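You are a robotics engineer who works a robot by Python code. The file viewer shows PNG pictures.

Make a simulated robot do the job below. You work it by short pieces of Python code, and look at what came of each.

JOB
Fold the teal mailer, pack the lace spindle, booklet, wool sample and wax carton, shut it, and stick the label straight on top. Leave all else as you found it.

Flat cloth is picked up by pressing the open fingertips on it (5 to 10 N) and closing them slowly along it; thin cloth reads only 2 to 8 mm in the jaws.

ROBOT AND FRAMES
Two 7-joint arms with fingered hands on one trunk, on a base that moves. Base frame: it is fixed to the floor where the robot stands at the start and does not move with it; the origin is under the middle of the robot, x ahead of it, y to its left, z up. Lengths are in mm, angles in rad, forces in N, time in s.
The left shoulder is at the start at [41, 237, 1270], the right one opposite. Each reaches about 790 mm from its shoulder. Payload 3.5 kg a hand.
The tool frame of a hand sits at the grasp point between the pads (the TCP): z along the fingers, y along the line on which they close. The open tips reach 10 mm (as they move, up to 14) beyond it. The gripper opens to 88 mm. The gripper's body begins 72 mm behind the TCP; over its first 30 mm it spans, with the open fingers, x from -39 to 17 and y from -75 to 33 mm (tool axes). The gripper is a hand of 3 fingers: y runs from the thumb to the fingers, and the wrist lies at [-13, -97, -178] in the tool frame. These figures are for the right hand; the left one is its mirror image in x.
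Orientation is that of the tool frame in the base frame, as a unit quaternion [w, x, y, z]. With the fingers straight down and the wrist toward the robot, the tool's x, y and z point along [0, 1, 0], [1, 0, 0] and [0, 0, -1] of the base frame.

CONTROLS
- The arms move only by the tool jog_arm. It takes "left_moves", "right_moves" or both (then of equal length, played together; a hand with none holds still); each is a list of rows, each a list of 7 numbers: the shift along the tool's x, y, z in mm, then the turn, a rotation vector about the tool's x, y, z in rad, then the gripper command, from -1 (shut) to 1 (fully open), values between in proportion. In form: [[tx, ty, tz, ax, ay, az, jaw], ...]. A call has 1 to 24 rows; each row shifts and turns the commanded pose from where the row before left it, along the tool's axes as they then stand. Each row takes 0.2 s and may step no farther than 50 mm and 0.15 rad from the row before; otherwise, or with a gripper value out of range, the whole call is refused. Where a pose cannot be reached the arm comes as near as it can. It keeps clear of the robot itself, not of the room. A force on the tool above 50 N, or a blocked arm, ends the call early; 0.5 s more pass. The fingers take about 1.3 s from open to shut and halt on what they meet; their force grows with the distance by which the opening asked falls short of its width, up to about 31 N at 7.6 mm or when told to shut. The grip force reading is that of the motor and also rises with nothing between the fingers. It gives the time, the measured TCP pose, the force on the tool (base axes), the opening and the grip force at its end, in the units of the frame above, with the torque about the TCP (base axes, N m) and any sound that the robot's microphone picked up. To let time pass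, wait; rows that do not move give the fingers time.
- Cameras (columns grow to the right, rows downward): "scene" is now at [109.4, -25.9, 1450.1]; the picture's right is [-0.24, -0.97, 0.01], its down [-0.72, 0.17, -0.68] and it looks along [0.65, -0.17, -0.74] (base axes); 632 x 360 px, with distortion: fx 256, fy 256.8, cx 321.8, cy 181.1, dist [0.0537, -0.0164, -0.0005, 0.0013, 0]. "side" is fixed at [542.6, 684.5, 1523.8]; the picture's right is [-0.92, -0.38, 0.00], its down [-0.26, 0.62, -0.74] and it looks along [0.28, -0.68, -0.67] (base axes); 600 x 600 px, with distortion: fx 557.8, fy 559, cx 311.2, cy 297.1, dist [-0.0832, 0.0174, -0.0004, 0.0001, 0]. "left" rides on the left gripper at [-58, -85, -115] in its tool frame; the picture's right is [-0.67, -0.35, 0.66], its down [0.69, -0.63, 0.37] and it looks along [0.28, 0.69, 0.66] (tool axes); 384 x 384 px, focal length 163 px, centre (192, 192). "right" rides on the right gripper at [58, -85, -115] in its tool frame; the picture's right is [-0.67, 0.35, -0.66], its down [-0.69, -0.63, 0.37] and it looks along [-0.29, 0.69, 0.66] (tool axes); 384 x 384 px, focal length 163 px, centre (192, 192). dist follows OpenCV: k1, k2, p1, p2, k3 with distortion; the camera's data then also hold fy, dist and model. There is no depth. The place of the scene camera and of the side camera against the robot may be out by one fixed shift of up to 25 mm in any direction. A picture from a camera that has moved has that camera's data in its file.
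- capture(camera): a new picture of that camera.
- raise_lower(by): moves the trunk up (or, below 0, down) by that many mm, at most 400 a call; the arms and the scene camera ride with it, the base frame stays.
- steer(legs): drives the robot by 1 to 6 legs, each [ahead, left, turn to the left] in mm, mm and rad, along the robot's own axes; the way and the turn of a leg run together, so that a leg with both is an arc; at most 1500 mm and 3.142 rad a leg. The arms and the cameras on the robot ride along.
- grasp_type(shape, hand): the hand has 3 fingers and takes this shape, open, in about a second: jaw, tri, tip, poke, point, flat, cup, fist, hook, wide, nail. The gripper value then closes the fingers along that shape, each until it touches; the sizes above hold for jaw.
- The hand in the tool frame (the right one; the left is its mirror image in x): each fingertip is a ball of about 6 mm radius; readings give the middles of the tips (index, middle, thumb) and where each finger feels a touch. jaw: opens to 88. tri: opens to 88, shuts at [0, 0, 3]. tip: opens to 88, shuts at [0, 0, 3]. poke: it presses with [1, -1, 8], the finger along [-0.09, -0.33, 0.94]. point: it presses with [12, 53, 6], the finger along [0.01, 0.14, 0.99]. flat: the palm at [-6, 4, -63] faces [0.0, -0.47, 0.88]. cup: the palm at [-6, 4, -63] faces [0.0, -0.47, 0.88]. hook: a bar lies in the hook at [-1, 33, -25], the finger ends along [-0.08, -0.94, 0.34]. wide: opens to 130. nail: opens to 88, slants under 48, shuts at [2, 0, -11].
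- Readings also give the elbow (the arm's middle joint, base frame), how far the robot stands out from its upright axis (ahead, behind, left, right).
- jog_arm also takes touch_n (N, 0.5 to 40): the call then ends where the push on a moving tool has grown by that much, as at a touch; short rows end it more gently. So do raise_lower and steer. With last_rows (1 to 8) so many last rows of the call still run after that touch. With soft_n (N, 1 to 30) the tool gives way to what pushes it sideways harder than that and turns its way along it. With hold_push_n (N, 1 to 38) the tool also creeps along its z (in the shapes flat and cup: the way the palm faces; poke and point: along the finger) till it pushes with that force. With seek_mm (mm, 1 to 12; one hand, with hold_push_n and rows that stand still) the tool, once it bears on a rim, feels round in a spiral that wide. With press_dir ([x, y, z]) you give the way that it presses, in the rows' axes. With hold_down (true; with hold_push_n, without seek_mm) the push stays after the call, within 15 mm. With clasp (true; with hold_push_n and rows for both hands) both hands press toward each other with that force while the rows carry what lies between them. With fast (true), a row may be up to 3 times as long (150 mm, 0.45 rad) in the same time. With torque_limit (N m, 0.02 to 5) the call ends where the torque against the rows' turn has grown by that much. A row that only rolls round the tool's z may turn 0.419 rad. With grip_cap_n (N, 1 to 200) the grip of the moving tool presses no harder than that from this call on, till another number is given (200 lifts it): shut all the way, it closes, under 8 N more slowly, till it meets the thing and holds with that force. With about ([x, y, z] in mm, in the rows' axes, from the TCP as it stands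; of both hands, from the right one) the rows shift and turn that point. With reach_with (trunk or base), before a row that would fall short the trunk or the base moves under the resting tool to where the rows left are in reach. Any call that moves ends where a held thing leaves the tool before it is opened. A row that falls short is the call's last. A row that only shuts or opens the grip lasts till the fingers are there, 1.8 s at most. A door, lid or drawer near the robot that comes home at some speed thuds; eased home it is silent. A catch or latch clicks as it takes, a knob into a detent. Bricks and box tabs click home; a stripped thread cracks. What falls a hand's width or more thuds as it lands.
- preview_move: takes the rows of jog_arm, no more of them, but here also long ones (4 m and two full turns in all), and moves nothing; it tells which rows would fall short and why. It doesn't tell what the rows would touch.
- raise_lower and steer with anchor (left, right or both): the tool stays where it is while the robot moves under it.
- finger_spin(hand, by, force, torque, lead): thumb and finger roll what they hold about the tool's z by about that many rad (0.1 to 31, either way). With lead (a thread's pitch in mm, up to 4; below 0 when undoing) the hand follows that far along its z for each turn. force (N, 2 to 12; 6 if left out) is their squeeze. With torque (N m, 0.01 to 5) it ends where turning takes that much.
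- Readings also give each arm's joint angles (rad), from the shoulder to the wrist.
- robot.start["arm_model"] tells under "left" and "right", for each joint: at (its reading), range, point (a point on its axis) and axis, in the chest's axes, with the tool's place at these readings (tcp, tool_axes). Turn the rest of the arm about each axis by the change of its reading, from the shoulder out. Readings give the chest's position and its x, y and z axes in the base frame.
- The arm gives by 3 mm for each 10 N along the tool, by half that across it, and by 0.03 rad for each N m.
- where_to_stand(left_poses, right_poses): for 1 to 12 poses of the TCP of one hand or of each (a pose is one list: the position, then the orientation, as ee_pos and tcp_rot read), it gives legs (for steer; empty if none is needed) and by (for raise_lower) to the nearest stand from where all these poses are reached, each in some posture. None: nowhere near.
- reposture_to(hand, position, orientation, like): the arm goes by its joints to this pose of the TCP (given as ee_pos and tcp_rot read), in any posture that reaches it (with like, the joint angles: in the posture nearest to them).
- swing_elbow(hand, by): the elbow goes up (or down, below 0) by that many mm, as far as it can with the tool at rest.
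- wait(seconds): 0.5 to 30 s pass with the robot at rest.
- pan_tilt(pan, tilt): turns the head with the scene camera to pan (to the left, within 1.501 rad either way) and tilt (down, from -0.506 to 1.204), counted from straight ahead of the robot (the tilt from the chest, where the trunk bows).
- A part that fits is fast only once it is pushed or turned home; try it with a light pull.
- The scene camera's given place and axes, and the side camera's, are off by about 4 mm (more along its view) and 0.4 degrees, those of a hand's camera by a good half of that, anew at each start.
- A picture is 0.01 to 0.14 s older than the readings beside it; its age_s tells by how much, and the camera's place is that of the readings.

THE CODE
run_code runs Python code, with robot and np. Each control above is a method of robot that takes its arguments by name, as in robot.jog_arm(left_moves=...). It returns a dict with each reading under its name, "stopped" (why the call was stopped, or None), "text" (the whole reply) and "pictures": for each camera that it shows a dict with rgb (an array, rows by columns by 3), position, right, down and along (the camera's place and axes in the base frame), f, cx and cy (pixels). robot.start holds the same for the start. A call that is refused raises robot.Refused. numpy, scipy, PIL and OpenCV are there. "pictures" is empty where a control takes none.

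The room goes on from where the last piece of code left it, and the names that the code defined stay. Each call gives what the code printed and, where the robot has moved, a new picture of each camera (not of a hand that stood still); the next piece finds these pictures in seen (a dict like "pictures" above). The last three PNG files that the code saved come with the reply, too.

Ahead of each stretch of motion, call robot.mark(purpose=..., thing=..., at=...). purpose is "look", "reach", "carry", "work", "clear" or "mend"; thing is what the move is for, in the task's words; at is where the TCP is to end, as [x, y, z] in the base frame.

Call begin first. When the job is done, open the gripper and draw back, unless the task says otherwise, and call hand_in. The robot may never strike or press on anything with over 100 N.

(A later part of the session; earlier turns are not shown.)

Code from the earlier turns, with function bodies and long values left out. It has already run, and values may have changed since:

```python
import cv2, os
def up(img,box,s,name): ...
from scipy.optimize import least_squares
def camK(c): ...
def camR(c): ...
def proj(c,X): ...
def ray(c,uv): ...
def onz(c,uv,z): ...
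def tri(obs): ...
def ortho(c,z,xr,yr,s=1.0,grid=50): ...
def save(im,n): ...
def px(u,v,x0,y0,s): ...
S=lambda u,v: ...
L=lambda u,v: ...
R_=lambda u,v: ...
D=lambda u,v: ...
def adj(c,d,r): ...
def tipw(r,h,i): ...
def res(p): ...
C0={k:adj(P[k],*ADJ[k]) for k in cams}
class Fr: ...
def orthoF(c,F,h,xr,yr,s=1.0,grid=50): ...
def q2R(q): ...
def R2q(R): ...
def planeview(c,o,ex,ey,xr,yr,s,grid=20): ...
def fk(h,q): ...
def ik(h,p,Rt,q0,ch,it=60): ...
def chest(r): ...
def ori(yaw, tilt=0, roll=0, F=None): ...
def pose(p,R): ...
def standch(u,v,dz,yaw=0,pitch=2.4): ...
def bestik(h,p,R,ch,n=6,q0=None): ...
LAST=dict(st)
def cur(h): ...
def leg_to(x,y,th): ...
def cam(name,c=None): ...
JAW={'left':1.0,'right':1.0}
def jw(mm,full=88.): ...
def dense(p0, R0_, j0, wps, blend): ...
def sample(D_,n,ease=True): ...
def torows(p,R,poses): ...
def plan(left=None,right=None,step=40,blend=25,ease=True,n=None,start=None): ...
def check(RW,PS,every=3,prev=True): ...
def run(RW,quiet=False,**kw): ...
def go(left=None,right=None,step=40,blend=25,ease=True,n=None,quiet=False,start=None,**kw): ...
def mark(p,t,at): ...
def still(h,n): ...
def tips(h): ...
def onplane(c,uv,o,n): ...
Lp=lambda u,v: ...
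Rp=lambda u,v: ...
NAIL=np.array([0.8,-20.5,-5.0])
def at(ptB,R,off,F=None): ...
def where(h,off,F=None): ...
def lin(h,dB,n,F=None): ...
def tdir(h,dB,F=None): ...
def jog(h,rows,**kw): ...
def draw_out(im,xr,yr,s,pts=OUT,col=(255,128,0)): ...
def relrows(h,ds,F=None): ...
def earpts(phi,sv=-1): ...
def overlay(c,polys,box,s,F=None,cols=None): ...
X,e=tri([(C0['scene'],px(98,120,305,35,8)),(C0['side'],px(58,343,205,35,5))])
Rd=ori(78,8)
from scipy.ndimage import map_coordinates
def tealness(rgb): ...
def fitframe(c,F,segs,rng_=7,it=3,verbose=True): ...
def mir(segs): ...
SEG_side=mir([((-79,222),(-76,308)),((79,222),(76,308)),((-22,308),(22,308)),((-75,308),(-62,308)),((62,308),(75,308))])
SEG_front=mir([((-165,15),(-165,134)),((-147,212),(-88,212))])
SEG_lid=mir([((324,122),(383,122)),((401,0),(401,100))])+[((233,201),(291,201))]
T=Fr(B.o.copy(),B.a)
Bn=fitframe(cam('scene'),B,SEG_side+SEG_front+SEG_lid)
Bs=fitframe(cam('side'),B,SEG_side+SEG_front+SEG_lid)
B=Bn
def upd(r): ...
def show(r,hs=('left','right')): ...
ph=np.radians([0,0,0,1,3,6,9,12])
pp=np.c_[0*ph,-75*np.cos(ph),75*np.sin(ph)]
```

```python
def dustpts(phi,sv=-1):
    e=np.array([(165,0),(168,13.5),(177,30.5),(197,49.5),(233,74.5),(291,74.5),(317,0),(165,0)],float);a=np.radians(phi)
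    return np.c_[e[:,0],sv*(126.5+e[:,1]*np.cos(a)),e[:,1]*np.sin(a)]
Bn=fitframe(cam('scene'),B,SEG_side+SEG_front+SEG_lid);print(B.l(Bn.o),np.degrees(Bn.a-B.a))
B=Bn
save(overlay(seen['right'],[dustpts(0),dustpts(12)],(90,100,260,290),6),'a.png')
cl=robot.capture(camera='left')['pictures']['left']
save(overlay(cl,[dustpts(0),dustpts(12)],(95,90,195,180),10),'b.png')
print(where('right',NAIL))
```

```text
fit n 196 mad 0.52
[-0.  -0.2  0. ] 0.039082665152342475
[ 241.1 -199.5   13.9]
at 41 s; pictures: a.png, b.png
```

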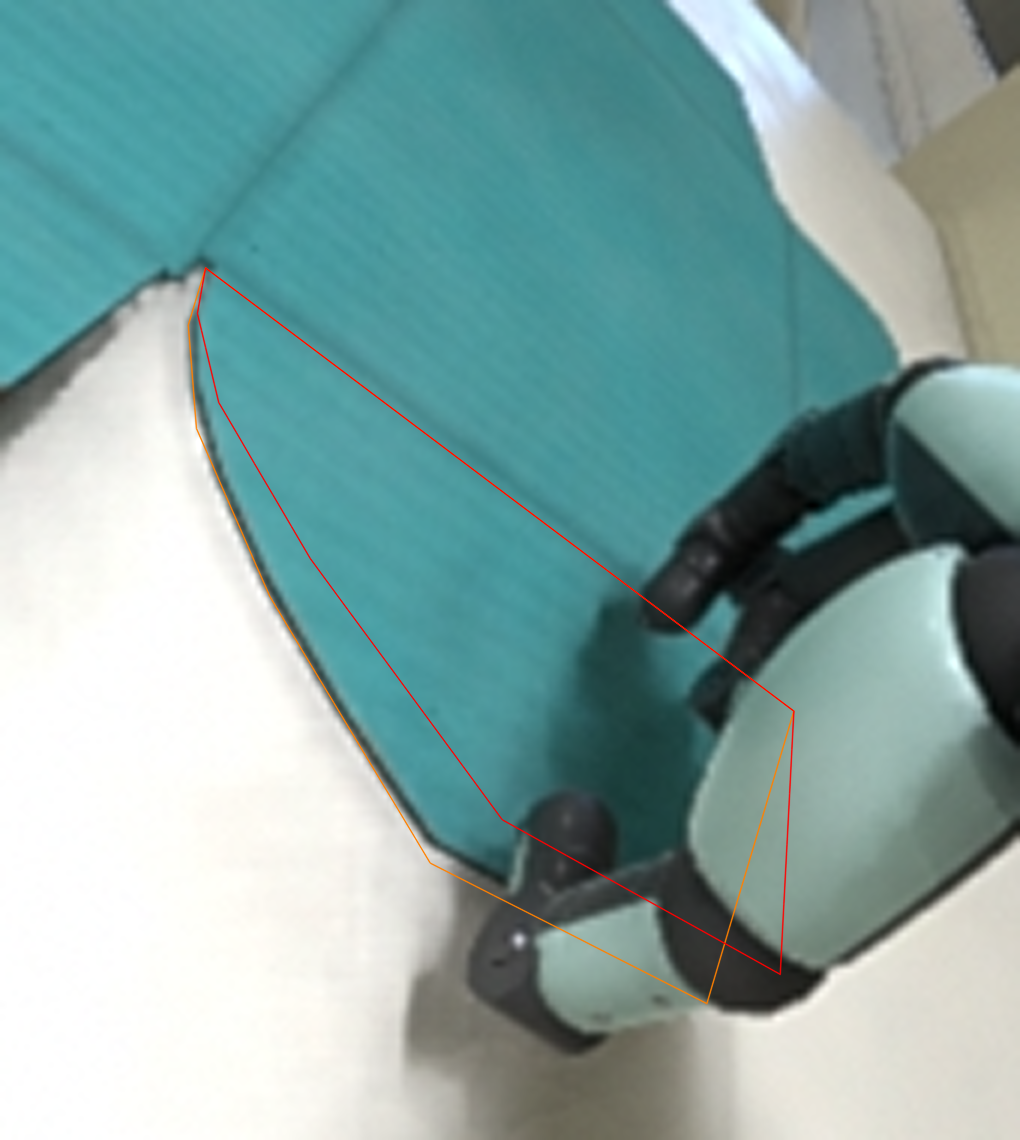

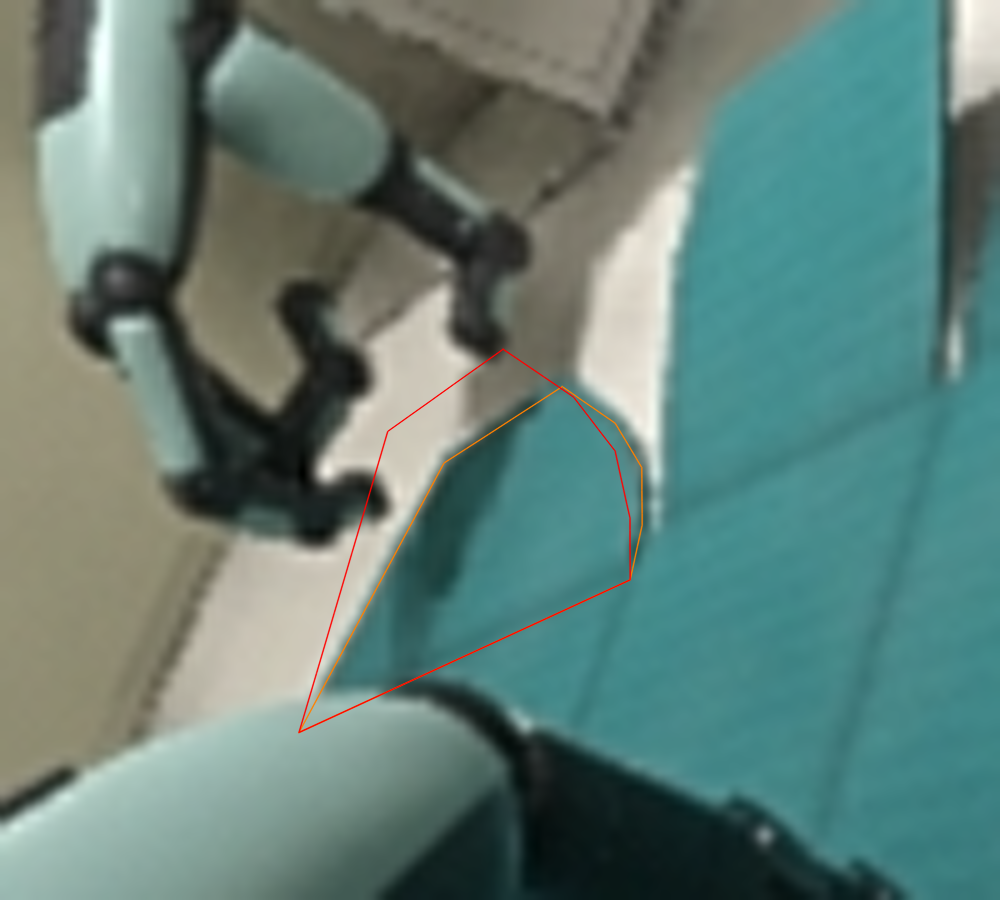

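```python
Rd=ori(84,7)
mark('mend','teal mailer: nail back at the right dust flap',at([243,-201,-2],Rd,NAIL))
go(right=[(at([243,-206,6],Rd,NAIL),Rd,None),(at([243,-206,1],Rd,NAIL),Rd,None)],step=8,blend=0)
r=jog('right',lin('right',[0,0,-6],6),touch_n=3);print(where('right',NAIL))
r=jog('right',lin('right',[0,10,-0.5],10),touch_n=3.5);print(where('right',NAIL),r['right_fingertips'])
```

```text
t 41.8 stopped None
  ( left F [-1.2  3.1 16.8] hold 18 elb h 152 )
  right B [ 245.4 -184.2   -1.1] F [ 0.2 -0.7  0.4] w 35.0 gf 0.1 elb [ -40.6 -290.7  194.9] q [  76.   27.  -18.   27.  113. -101.  -55.]
t 43.6 stopped stopped in row 6 (right hand): the force on the tool changed by as much as was asked; the commanded pose now lies on the row's line, as far along as the tool got
  ( left F [ 0.4  1.8 18.9] hold 18 elb h 152 )
  right B [ 245.5 -184.3   -4.4] F [0.4 0.2 0.6] w 35.2 gf 0.0 elb [ -44.2 -290.8  196.4] q [  76.   27.  -18.   25.  112. -101.  -56.]
     right_touch [None, None, [0.8, -25.8, -5.4]]
[ 242.5 -205.1   -2. ]
t 46.0 stopped stopped in row 9 (right hand): the force on the tool changed by as much as was asked; the commanded pose now lies on the row's line, as far along as the tool got
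  ( left F [-0.8  1.2 17.5] hold 18 elb h 152 )
  right B [ 245.6 -180.7   -5.1] F [-0.3 -3.4  1. ] w 36.3 gf 0.0 elb [ -42.3 -292.1  195.4] q [  75.   27.  -18.   27.  112. -100.  -55.]
     right_touch [None, None, [1.9, -20.8, -6.9]]
[ 242.5 -201.4   -2.7] [[0.9, 24.1, -9.7], [-7.5, -2.9, -40.0], [1.5, -25.6, -12.0]]
at 46 s; pictures: scene, right, side
```

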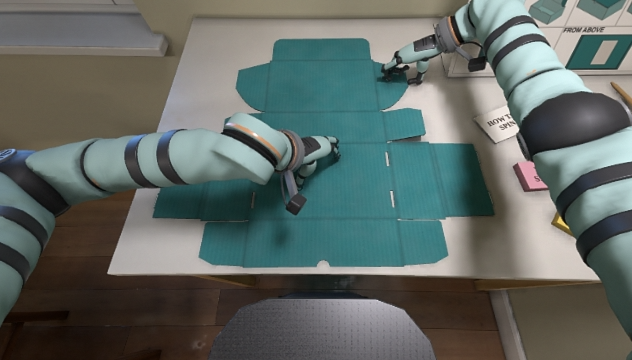

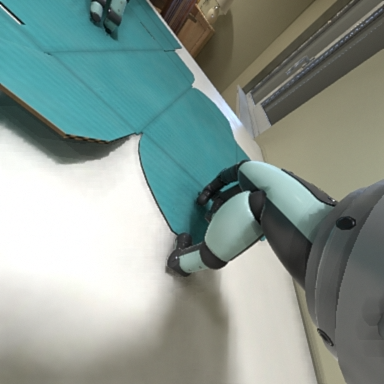

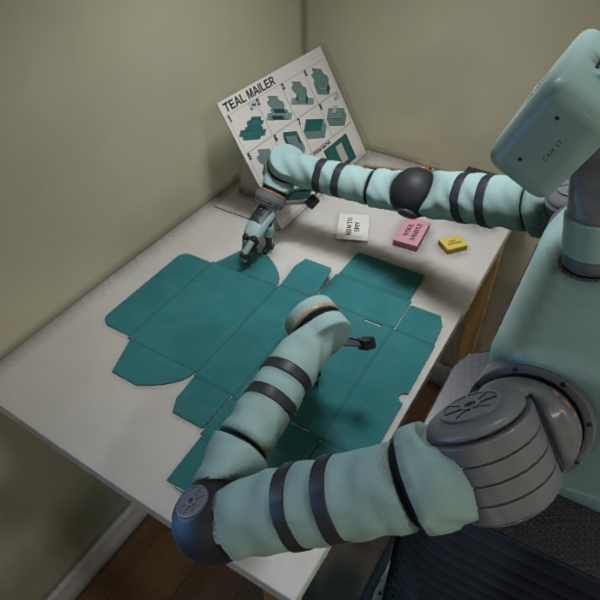

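```python
ph=np.radians([0,0,1,3,6,9]);pp=np.c_[0*ph,-75*np.cos(ph),75*np.sin(ph)]
mark('work','teal mailer: lift the right dust flap',cur('right')[0]+B.d([0,15,45]))
r=jog('right',relrows('right',np.diff(pp,axis=0)),hold_push_n=4.5,press_dir=tdir('right',[0,1,0]))
print(where('right',NAIL),r['right_fingertips'])
```

```text
t 47.7 stopped None
  ( left F [ 0.1  2.1 17. ] hold 18 elb h 152 )
  right B [ 244.8 -179.6    5.4] F [ 0.1 -4.7 -0.7] w 36.2 gf 0.0 elb [ -45.7 -297.   195.4] q [  75.   28.  -18.   30.  112. -102.  -52.]
     right_touch [None, None, [2.8, -21.4, -4.8]]
[ 241.8 -200.3    7.8] [[0.9, 24.1, -9.7], [-7.5, -2.9, -40.0], [1.4, -24.8, -11.4]]
at 48 s; pictures: scene, right, side
```

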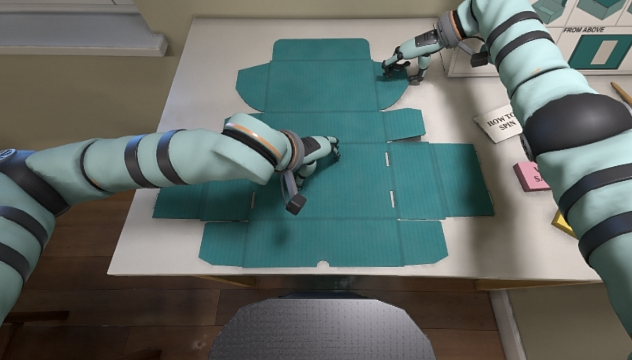

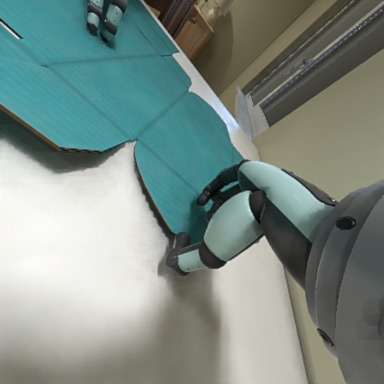

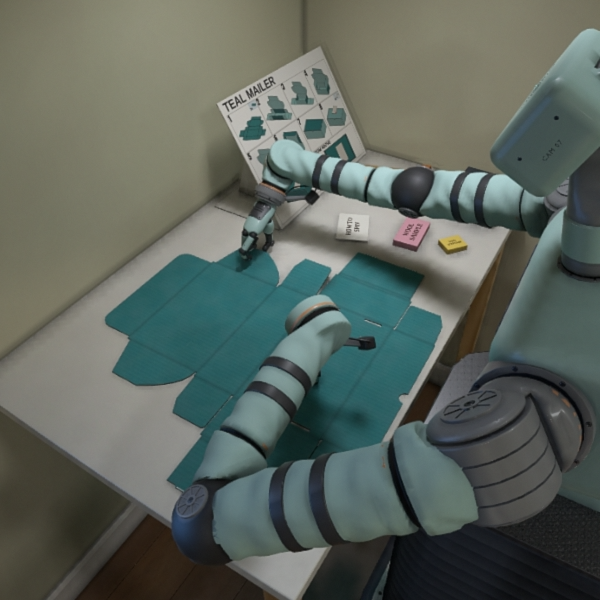

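```python
ph=np.radians([7,11,17,24,31,37,40]);pp=np.c_[0*ph,-74.3*np.cos(ph),74.3*np.sin(ph)]
r=jog('right',relrows('right',np.diff(pp,axis=0)),hold_push_n=4,press_dir=tdir('right',[0,.92,-.39]))
print(where('right',NAIL))
c1=robot.capture(camera='left')['pictures']['left']
ok=bool(r.get('right_touch') and r['right_touch'][2] is not None)
print('still on edge',ok)
if ok:
    Rf=ori(70,13)
    mark('reach','teal mailer: under the right dust flap',B.w([205,-310,35]))
    p,R=cur('right')
    go(right=[(p+B.d([-2,-14,3]),R,None),(B.w([205,-300,45]),Rf,1)],step=30,blend=8)
    r=upd(robot.grasp_type(shape='flat',hand='right'));JAW['right']=1;show(r,['right']);print(r['right_fingertips'],tips('right'))
    c2=robot.capture(camera='left')['pictures']['left']
    save(np.hstack([overlay(c,[dustpts(a) for a in(0,15,40)],(85,50,215,180),6) for c in(c1,c2)]),'a.png')
```

```text
t 51.5 stopped None
  ( left F [ 0.1  1.2 17.4] hold 18 elb h 152 )
  right B [ 245.3 -156.6   44.1] F [-0.8  0.3 -0.2] w 35.3 gf 0.1 elb [ -44.6 -296.1  195.2] q [  75.   28.  -18.   38.  113. -104.  -43.]
[ 242.3 -177.4   46.5]
still on edge False
at 52 s; pictures: scene, right, side
```

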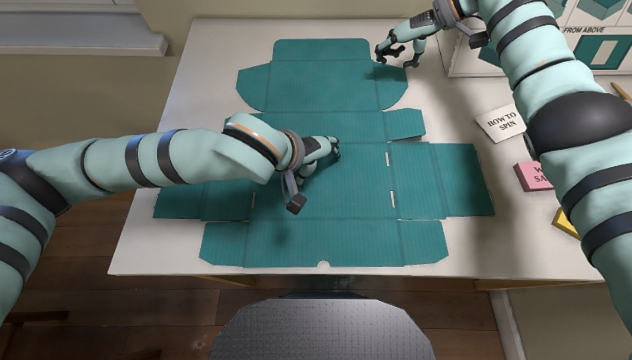

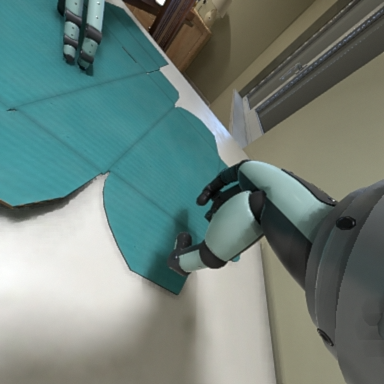

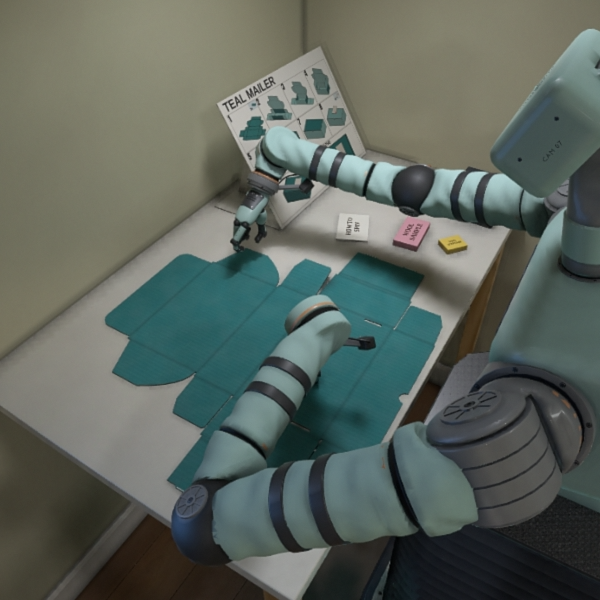

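```python
Bn=fitframe(cam('scene'),B,SEG_side+SEG_front+SEG_lid);print(B.l(Bn.o),np.degrees(Bn.a-B.a))
B=Bn
save(overlay(seen['right'],[dustpts(0),dustpts(10),earpts(16)],(0,100,260,310),5),'a.png')
save(overlay(c1,[dustpts(0),dustpts(10),earpts(16)],(95,50,205,180),8),'b.png')
print(LAST['text'])
```

```text
fit n 204 mad 0.52
[-0.  -0.2  0. ] 0.0898018725582339
t: 51.5
left_ee_pos: [798.8, 91.1, 810.8]
left_tcp_rot: [0.014, 0.949, 0.315, 0.008]
left_contact_force: [0.3, 1.2, 17.4]
left_still pressing with: 18
left_torque: [-0.08, -0.12, 0.06]
left_grip_width: 78.2
left_finger_force: 0.1
left_shape: jaw
left_fingertips: [[-4.9, 48.7, 1.5], [9.5, 50.2, 2.5], [-0.7, -49.6, 0.0]]
left_touch: [-, [7.4, 52.1, 9.3], [-3.7, -53.2, 6.7]]
left_joint angles: [1.086, 0.735, -1.07, 2.178, 1.075, -1.478, 1.222]
left_elbow: [747.6, 464.6, 954.3]
right_ee_pos: [1007.6, -103.8, 846.6]
right_tcp_rot: [0.008, 0.119, 0.991, 0.062]
right_contact_force: [-0.8, 0.4, -0.2]
right_torque: [0.01, 0.0, 0.03]
right_grip_width: 35.3
right_finger_force: 0.1
right_shape: nail
right_fingertips: [[0.9, 24.1, -9.7], [-7.5, -2.9, -40.0], [0.6, -24.6, -10.3]]
right_joint angles: [1.311, 0.492, -0.316, 0.668, 1.979, -1.81, -0.742]
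right_elbow: [701.9, -204.0, 997.7]
right joints allow a turn about the tool's z of: [3.142, 0.0]
trunk travel left (down, up): [-171.0, 283.0]
robot x, y, heading: [374.9, 141.4, -0.147]
stands out: [721.0, 253.0, 436.0, 365.0]
chest position: [409.5, 138.2, 1092.1]
chest axes: [[0.967, -0.1401, -0.2126], [0.1434, 0.9897, -0.0002], [0.2104, -0.0303, 0.9771]]
head pan, tilt: [-0.002, 0.922]
stops so far: 1
at 52 s; pictures: a.png, b.png
```

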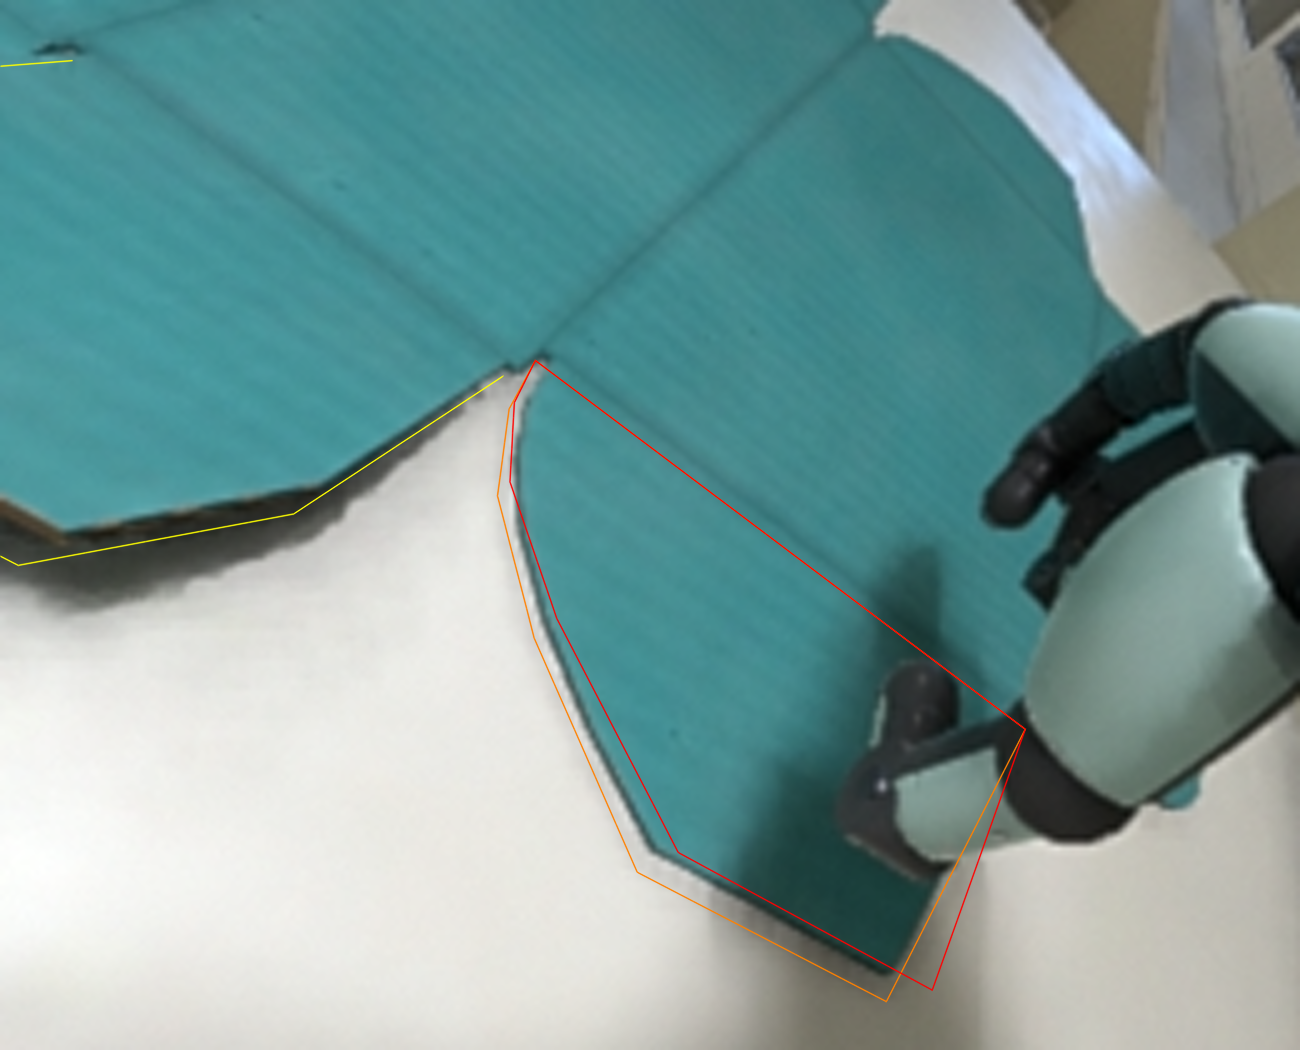

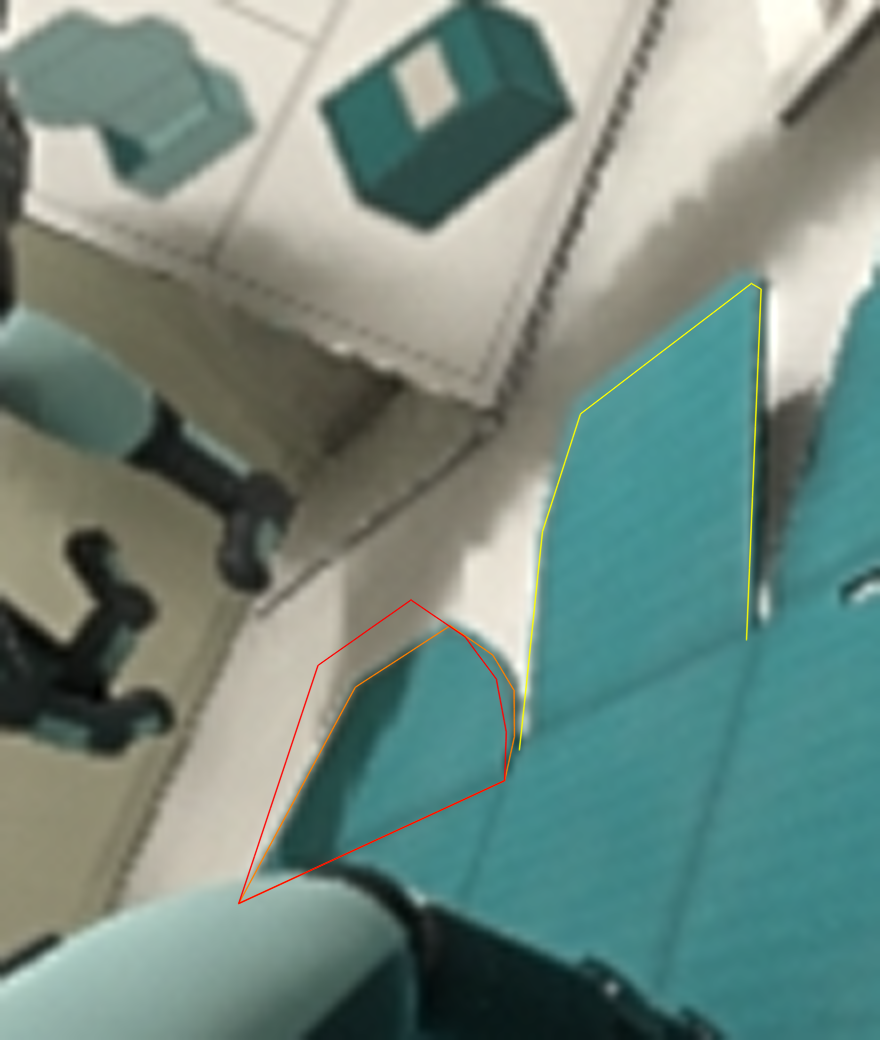

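```python
Rd=ori(84,7)
mark('mend','teal mailer: hold the lid and set the nail at the right dust flap',at([245,-201,-2],Rd,NAIL))
pl,Rl=cur('left')
Lw=[(pl+[0,0,22],Rl,1),(B.w([225,15,32]),ori(-45),1),(B.w([238,15,19]),ori(-45),1)]
Rw=[(at([245,-206,25],Rd,NAIL),Rd,None),(at([245,-206,2],Rd,NAIL),Rd,None)]
RW,PS=plan(Lw,Rw,step=40,blend=12);check(RW,PS,4)
r=run(RW)
r=jog('left',still('left',4),hold_push_n=20,hold_down=True)
print(where('right',NAIL))
r=jog('right',lin('right',[0,0,-9],8),touch_n=3);print(where('right',NAIL))
r=jog('right',lin('right',[0,9,-0.5],8),touch_n=5);print(where('right',NAIL),r['right_fingertips'])
```

```text
left 3 tcp [124.7  12.3  31.2] err 0 q [ 71.  40. -57. 101.  73. -74.  49.] elb [-57.2 351.4 183.6] wr [ 63.4  91.8 207.7]
left 7 tcp [238.  15.  19.] err 0 q [ 78.  29. -55.  65.  83. -65.  21.] elb [-33.8 286.2 196.7] wr [178.5  92.6 196.9]
right 3 tcp [ 247.5 -180.7   24.9] err 0 q [  78.   28.  -17.   26.  113. -103.  -52.] elb [ -38.7 -287.9  210.1] wr [ 247.6 -299.3  189.5]
right 7 tcp [ 248.  -185.2   -0.5] err 1 q [ 82.  25. -18.  11. 111. -99. -64.] elb [ -30.3 -266.9  228.6] wr [ 247.4 -303.7  164.4]
every row is in reach
left fingertips at the last pose, as now bent (base frame): [[1047.0, 24.0, 810.0], [1059.0, 32.0, 809.0], [991.0, 105.0, 812.0]]
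right fingertips at the last pose, as now bent (base frame): [[1010.0, -111.0, 815.0], [1011.0, -142.0, 841.0], [999.0, -158.0, 810.0]]
t 54.2 stopped None
  left B [238.7  13.6  11. ] F [-0.5  0.9  3.1] w 87.8 gf 0.0 elb [-34.8 286.4 193.1] q [ 77.  28. -55.  65.  82. -65.  21.]
     left_touch [None, [9.2, 52.0, 10.1], None]
  right B [ 251.2 -186.6   -0.6] F [ 0.  -0.2  0.5] w 35.3 gf 0.0 elb [ -35.2 -278.8  215.2] q [  80.   26.  -17.   18.  111. -101.  -59.]
t 55.4 stopped None
  left B [238.8  12.4   8.5] F [-2.3  1.1 18.8] w 86.8 gf 0.0 elb [-33.9 286.9 191.4] q [ 76.  28. -54.  65.  81. -63.  20.]
     left_mean force [-2.27, 1.53, 13.42]
     left_touch [None, [7.8, 52.0, 7.3], [0.4, -49.7, 7.4]]
  ( right F [-0.3  0.2 -0.1] hold None elb h 214 )
[ 245.5 -207.4    3.1]
t 57.3 stopped stopped in row 7 (right hand): the force on the tool changed by as much as was asked; the commanded pose now lies on the row's line, as far along as the tool got
  ( left F [-3.2  2.4 20.1] hold 20 elb h 188 )
  right B [ 246.3 -185.    -5.7] F [-0.7  0.2  1.2] w 35.8 gf 0.0 elb [ -31.3 -271.8  223.1] q [  81.   25.  -16.   13.  109. -100.  -62.]
     right_touch [None, None, [-0.5, -26.1, -4.7]]
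[ 243.3 -205.7   -3.1]
t 59.6 stopped stopped in row 8 (right hand): the force on the tool changed by as much as was asked; the commanded pose now lies on the row's line, as far along as the tool got
  ( left F [-3.5  3.6 20.7] hold 20 elb h 188 )
  right B [ 247.  -178.7   -4.3] F [-0.8 -3.3  2.5] w 36.6 gf 0.0 elb [ -33.3 -271.9  211.7] q [  80.   25.  -15.   17.  109. -100.  -60.]
     right_touch [None, None, [1.4, -21.2, -7.7]]
[ 244.  -199.5   -1.7] [[0.9, 24.1, -9.7], [-7.5, -2.9, -40.0], [0.0, -24.3, -10.7]]
at 60 s; pictures: scene, right, left, side
```

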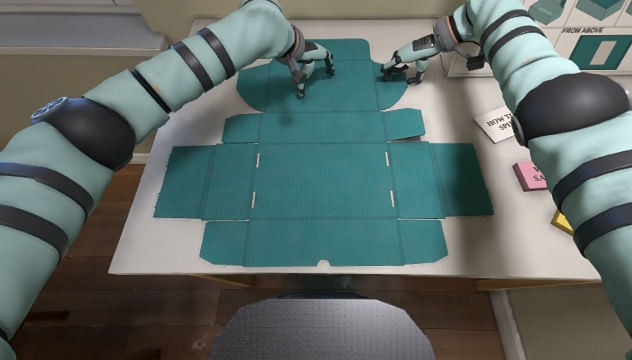

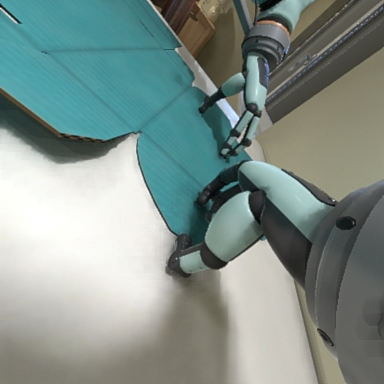

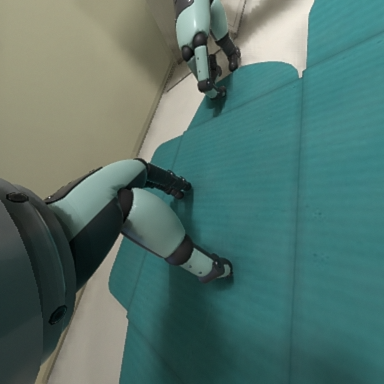

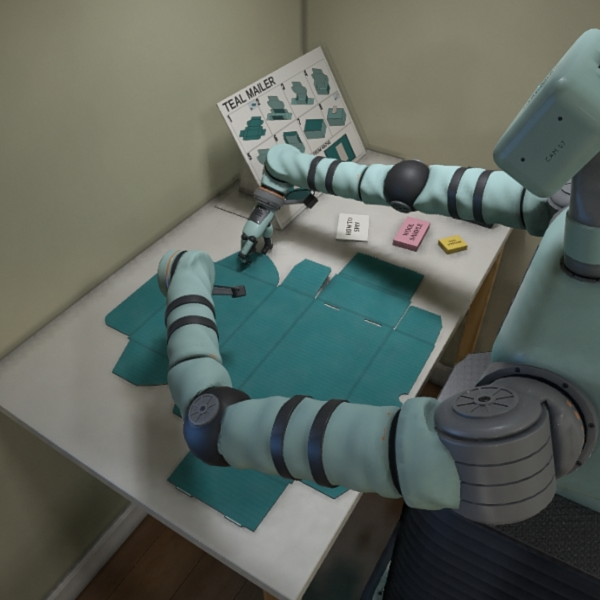

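```python
mark('work','teal mailer: seat the nail at the right dust flap',cur('right')[0]+B.d([0,2,-1]))
r=jog('right',relrows('right',[[0,-1.5,0],[0,0,0],[0,0,0],[0,1,0],[0,1,0],[0,1,0],[0,.5,0],[0,0,0],[0,0,0],[0,0,0]]),hold_push_n=3,press_dir=tdir('right',[0,0,-1]))
print(where('right',NAIL),r['right_fingertips'],r['right_torque'])
if r.get('right_touch') and r['right_touch'][2]: print('contact',where('right',r['right_touch'][2]))
cl=robot.capture(camera='left')['pictures']['left']
save(overlay(cl,[dustpts(0)],(190,20,270,110),12),'a.png')
```

```text
t 62.0 stopped None
  ( left F [-4.5  4.9 20.8] hold 20 elb h 188 )
  right B [ 247.2 -178.6   -4.1] F [ 1.4 -7.2  3.7] w 36.0 gf 0.0 elb [ -30.2 -267.   220.1] q [  82.   24.  -15.   13.  109. -100.  -62.]
     right_mean force [2.02, -7.68, 2.7]
     right_touch [None, None, [2.0, -20.8, -6.5]]
[ 244.3 -199.3   -1.5] [[0.9, 24.1, -9.7], [-7.5, -2.9, -40.0], [0.1, -25.0, -11.1]] [-0.03, 0.07, 0.07]
contact [ 243.  -199.7   -0.1]
at 62 s; pictures: scene, side, a.png
```

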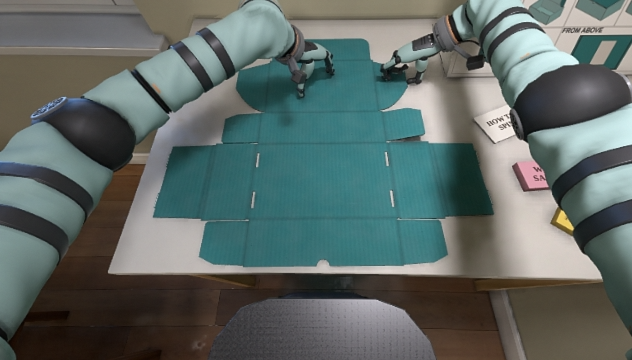

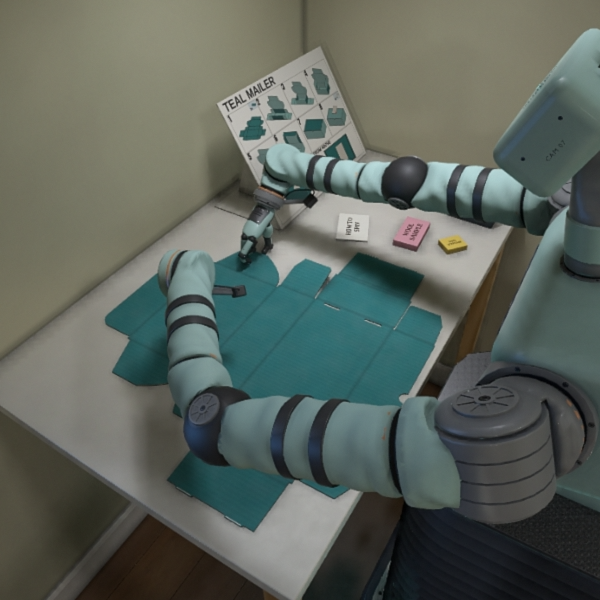

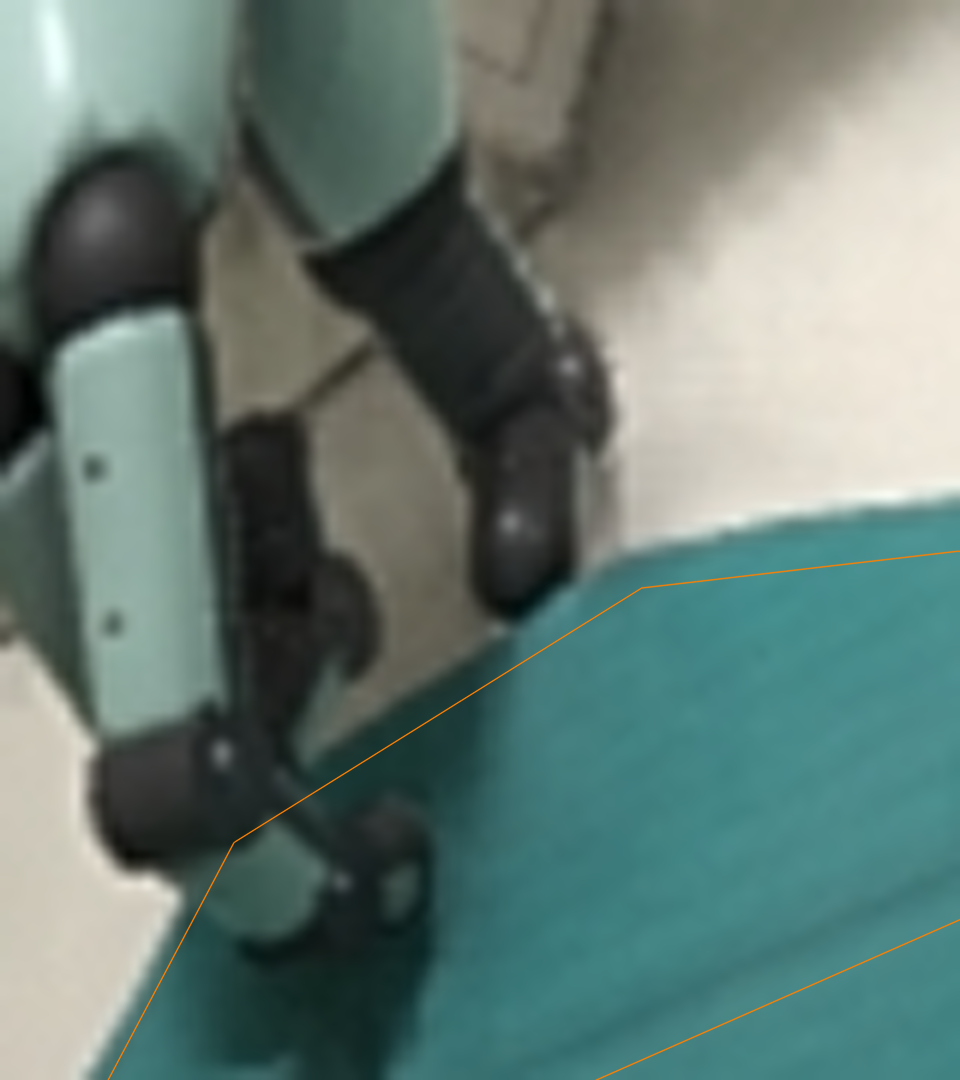

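```python
ph=np.radians([0,3,9,17,26,34,40]);rr=74-np.array([0,.6,1.1,1.5,1.5,1.5,1.5]);pp=np.c_[0*ph,-rr*np.cos(ph),rr*np.sin(ph)]
mark('work','teal mailer: lift the right dust flap',cur('right')[0]+B.d(pp[-1]-pp[0]))
r=jog('right',relrows('right',np.diff(pp,axis=0)))
print(where('right',NAIL))
c1=robot.capture(camera='left')['pictures']['left']
save(overlay(c1,[dustpts(a) for a in(0,15,40)],(130,0,310,140),6),'a.png')
```

```text
t 64.1 stopped None
  ( left F [-3.3  4.6 19.2] hold 20 elb h 188 )
  right B [ 248.2 -163.    43.1] F [  2.  -10.6   6.8] w 35.8 gf 0.1 elb [ -39.  -287.4  202.8] q [  77.   27.  -15.   33.  111. -106.  -45.]
     right_touch [None, None, [0.0, -18.8, -6.7]]
[ 245.3 -183.8   45.6]
at 64 s; pictures: scene, right, side, a.png
```

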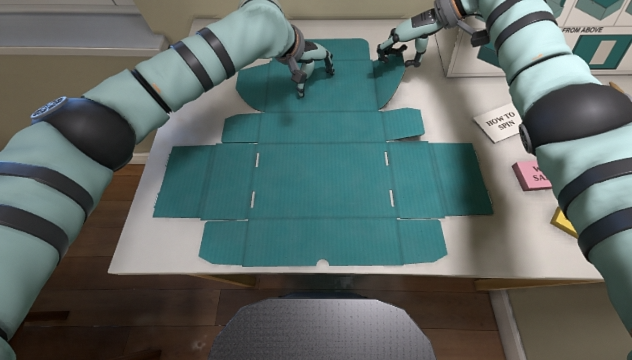

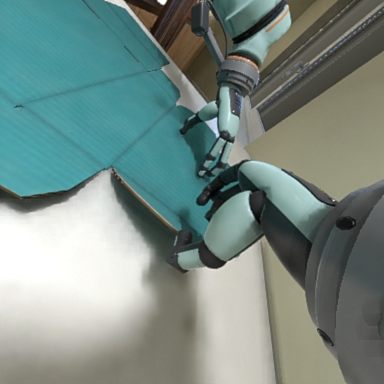

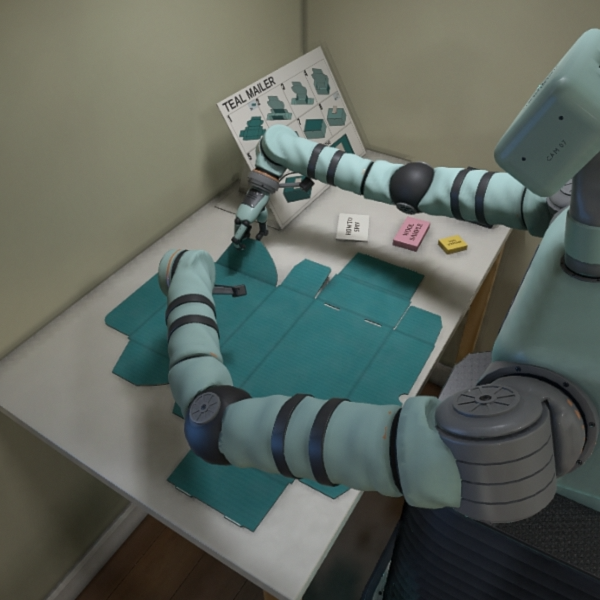

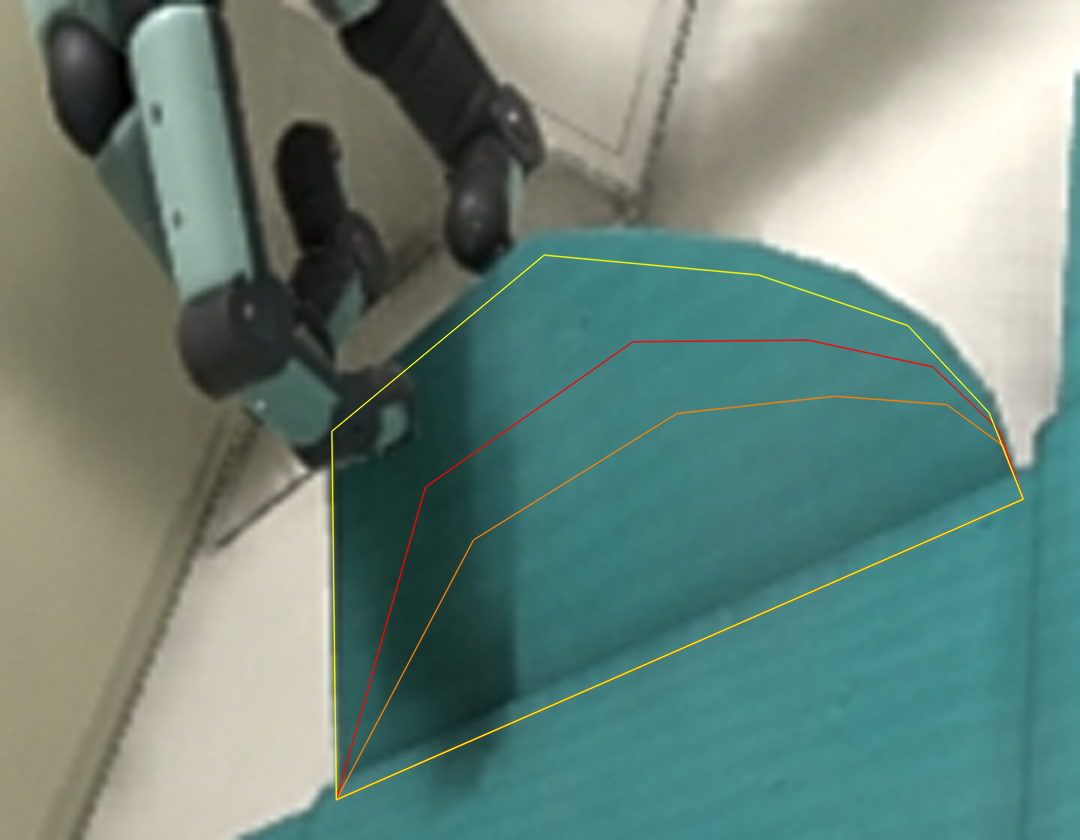

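```python
def cmd(h,kz=0.4,kl=0.22):
    p,R=cur(h);f=np.array(LAST[h+'_contact_force'])
    if np.linalg.norm(f)<2: return p,R
    return p-f*np.array([kl,kl,kz]),R
Rf=ori(70,13);RL=ori(-90,2,40)
pl,Rl=cur('left');pr,Rr=cur('right')
Lw=[(pl+[0,0,35],Rl,1),(B.w([40,0,55]),ori(-75,2,28),1),(B.w([-42,0,22]),RL,1)]
Rw=[(pr+B.d([0,-16,5]),Rr,None),(B.w([222,-260,55]),ori(76,11),1),(B.w([200,-312,40]),Rf,1)]
S0={'left':cmd('left'),'right':cmd('right')}
RW,PS=plan(Lw,Rw,step=40,blend=15,start=S0);check(RW,PS,3)
```

```text
left 2 tcp [179.8   8.3  47. ] err 0 q [ 75.  36. -57.  89.  75. -68.  29.] elb [-46.  328.5 197.9] wr [107.1  86.3 219.9]
left 5 tcp [65.1  1.5 53.6] err 0 q [ 70.  43. -62. 120.  60. -77.  35.] elb [-64.  364.8 188.1] wr [-26.2  81.4 216.3]
left 8 tcp [-30.3  -0.   26.7] err 0 q [ 61.  44. -71. 138.  38. -78.  29.] elb [-94.9 383.6 147.1] wr [-132.1   99.7  171.2]
left 9 tcp [-42.   0.  22.] err 0 q [ 59.  44. -73. 139.  35. -78.  28.] elb [-100.4  386.   140.8] wr [-144.4  103.   163.9]
right 2 tcp [ 239.7 -205.3   50.3] err 0 q [  73.   31.  -12.   37.  114. -108.  -43.] elb [ -52.1 -315.5  197.4] wr [ 234.6 -327.   212.6]
right 5 tcp [ 221.9 -259.2   53.8] err 0 q [  65.   38.   -8.   48.  118. -108.  -38.] elb [ -80.6 -361.2  173.8] wr [ 203.2 -387.4  210.1]
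right 8 tcp [ 202.5 -306.1   41.7] err 0 q [  57.   42.   -4.   54.  120. -106.  -38.] elb [-111.  -393.1  154.5] wr [ 170.3 -436.6  193.8]
right 9 tcp [ 200. -312.   40.] err 0 q [  56.   43.   -4.   55.  120. -106.  -38.] elb [-114.9 -396.6  152.6] wr [ 166.  -442.7  191.6]
every row is in reach
left fingertips at the last pose, as now bent (base frame): [[732.0, 43.0, 824.0], [744.0, 40.0, 831.0], [750.0, 141.0, 827.0]]
right fingertips at the last pose, as now bent (base frame): [[951.0, -231.0, 857.0], [943.0, -264.0, 880.0], [928.0, -273.0, 848.0]]
at 65 s; pictures: scene, left, side
```

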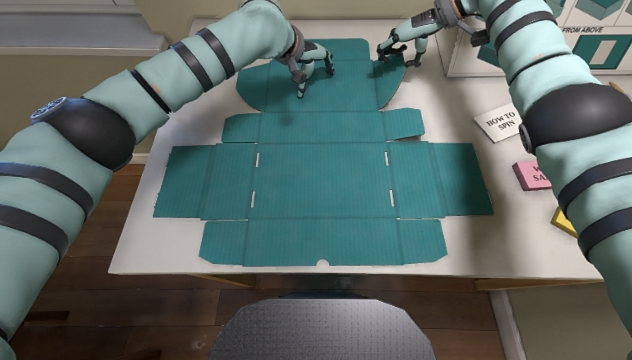

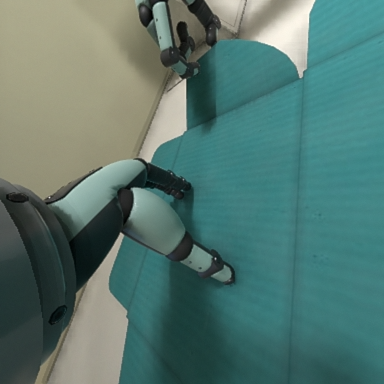

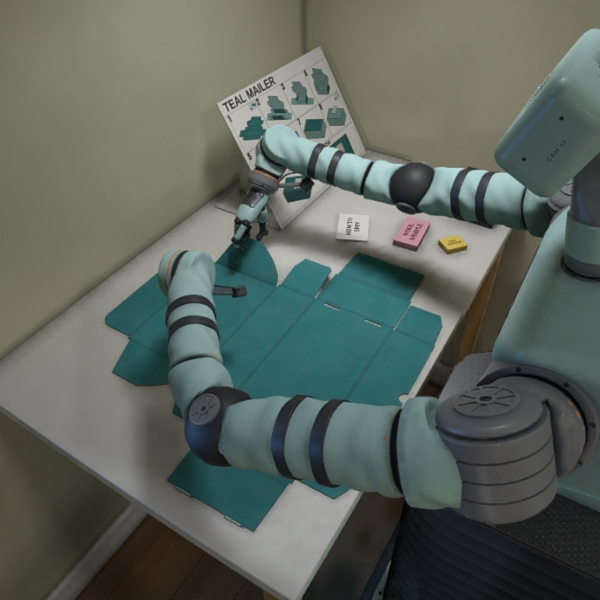

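```python
Lw=[(pl+[0,0,35],Rl,1),(B.w([40,-15,55]),ori(-75,2,28),1),(B.w([-42,-30,20]),RL,1)]
d0=B.d([0,-6,3]);S1={'left':S0['left'],'right':(S0['right'][0]+d0,Rr)}
RW,PS=plan(Lw,Rw,step=40,blend=15,start=S1)
RW['left']=still('left',1)+RW['left'];RW['right']=relrows('right',[[0,-6,3]])+RW['right']
mark('reach','teal mailer: hold the base, fingers under the right dust flap',B.w([200,-312,40]))
r=run(RW)
r=upd(robot.grasp_type(shape='flat',hand='right'));JAW['right']=1;show(r,['right']);print(r['right_fingertips'],tips('right'))
mark('work','teal mailer: hold the base down',B.w([-42,-30,10]))
r=jog('left',still('left',4),hold_push_n=8,hold_down=True,press_dir=tdir('left',[0,0,-1]))
```

```text
t 67.8 stopped None
  left B [-42.8 -30.1  24.6] F [-0.2  0.1 -1.2] w 82.8 gf 0.1 elb [-82.4 347.9 137.9] q [ 63.  37. -74. 137.  39. -85.  32.]
  right B [ 199.1 -312.1   38.3] F [ 0.8  0.2 -0.7] w 81.8 gf 0.0 elb [-116.8 -402.1  148.6] q [  54.   43.   -3.   58.  120. -106.  -36.]
t 68.8 stopped None
  ( left F [-0.4 -0.8  0.2] hold None elb h 138 )
  right B [ 198.9 -312.2   38.3] F [-0.4 -0.1  0.4] w 0.3 gf 0.1 elb [-116.8 -402.1  148.6] q [  54.   43.   -3.   58.  120. -106.  -36.]
[[10.4, 78.8, -18.6], [-8.9, 85.6, -13.8], [40.9, 43.2, -38.1]] [[ 214.  -240.5   74.2]
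 [ 234.7 -239.8   71. ]
 [ 172.  -266.9   85.4]]
t 70.1 stopped None
  left B [-43.6 -28.4  13.9] F [-0.1 -0.   0.2] w 82.8 gf 0.1 elb [-84.1 350.  134. ] q [ 62.  37. -74. 136.  37. -83.  31.]
     left_mean force [-0.06, -0.33, -0.23]
  ( right F [-1.   0.1  0.1] hold None elb h 149 )
at 70 s; pictures: scene, right, left, side
```

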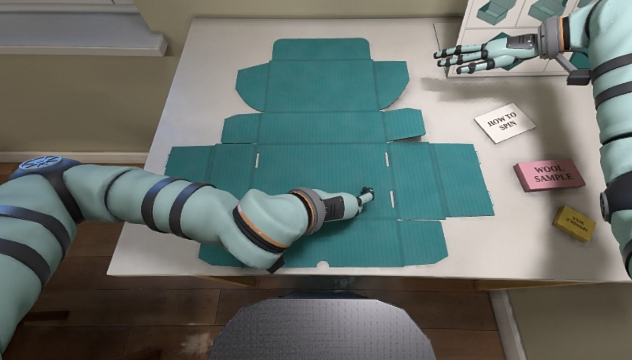

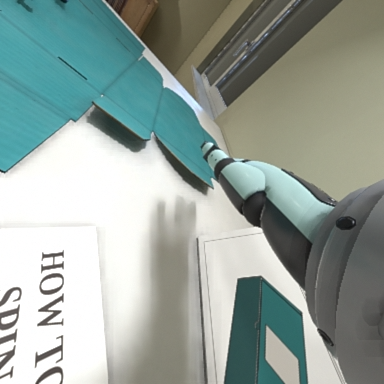

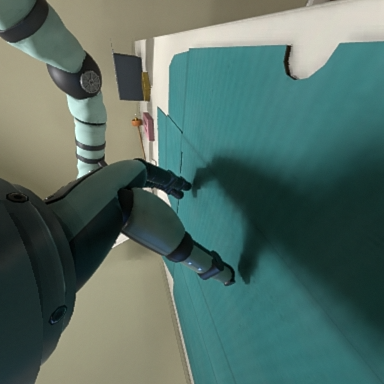

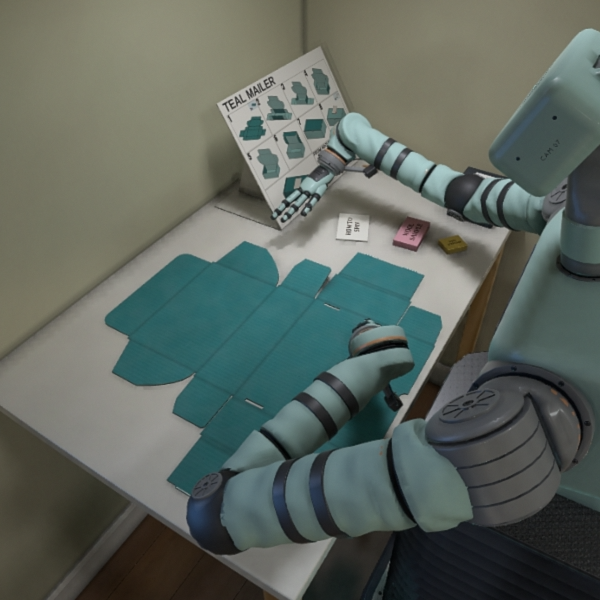

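```python
r=jog('left',still('left',5),hold_push_n=8,hold_down=True,press_dir=tdir('left',[0,0,-1]))
Bn=fitframe(cam('scene'),B,SEG_side+SEG_front+SEG_lid);print(B.l(Bn.o),np.degrees(Bn.a-B.a));B=Bn
save(overlay(seen['right'],[dustpts(0),dustpts(10),dustpts(20),earpts(16)],(80,80,230,210),8),'a.png')
save(overlay(cam('side'),[dustpts(0),dustpts(10),dustpts(20),earpts(16)],(205,215,345,310),9),'b.png')
```

```text
t 71.6 stopped None
  left B [-43.  -28.3   7.9] F [-0.4  1.2  5.9] w 81.3 gf 0.1 elb [-87.1 355.7 129.1] q [ 61.  38. -75. 136.  35. -81.  30.]
     left_mean force [-0.27, 0.52, 3.33]
     left_touch [[-7.4, 54.0, 5.4], None, [-2.8, -50.9, 5.5]]
  ( right F [ 0.1 -0.7 -0.3] hold None elb h 149 )
fit n 191 mad 0.48
[0.3 0.2 0. ] -0.04489365450471408
at 72 s; pictures: scene, left, side, a.png, b.png
```

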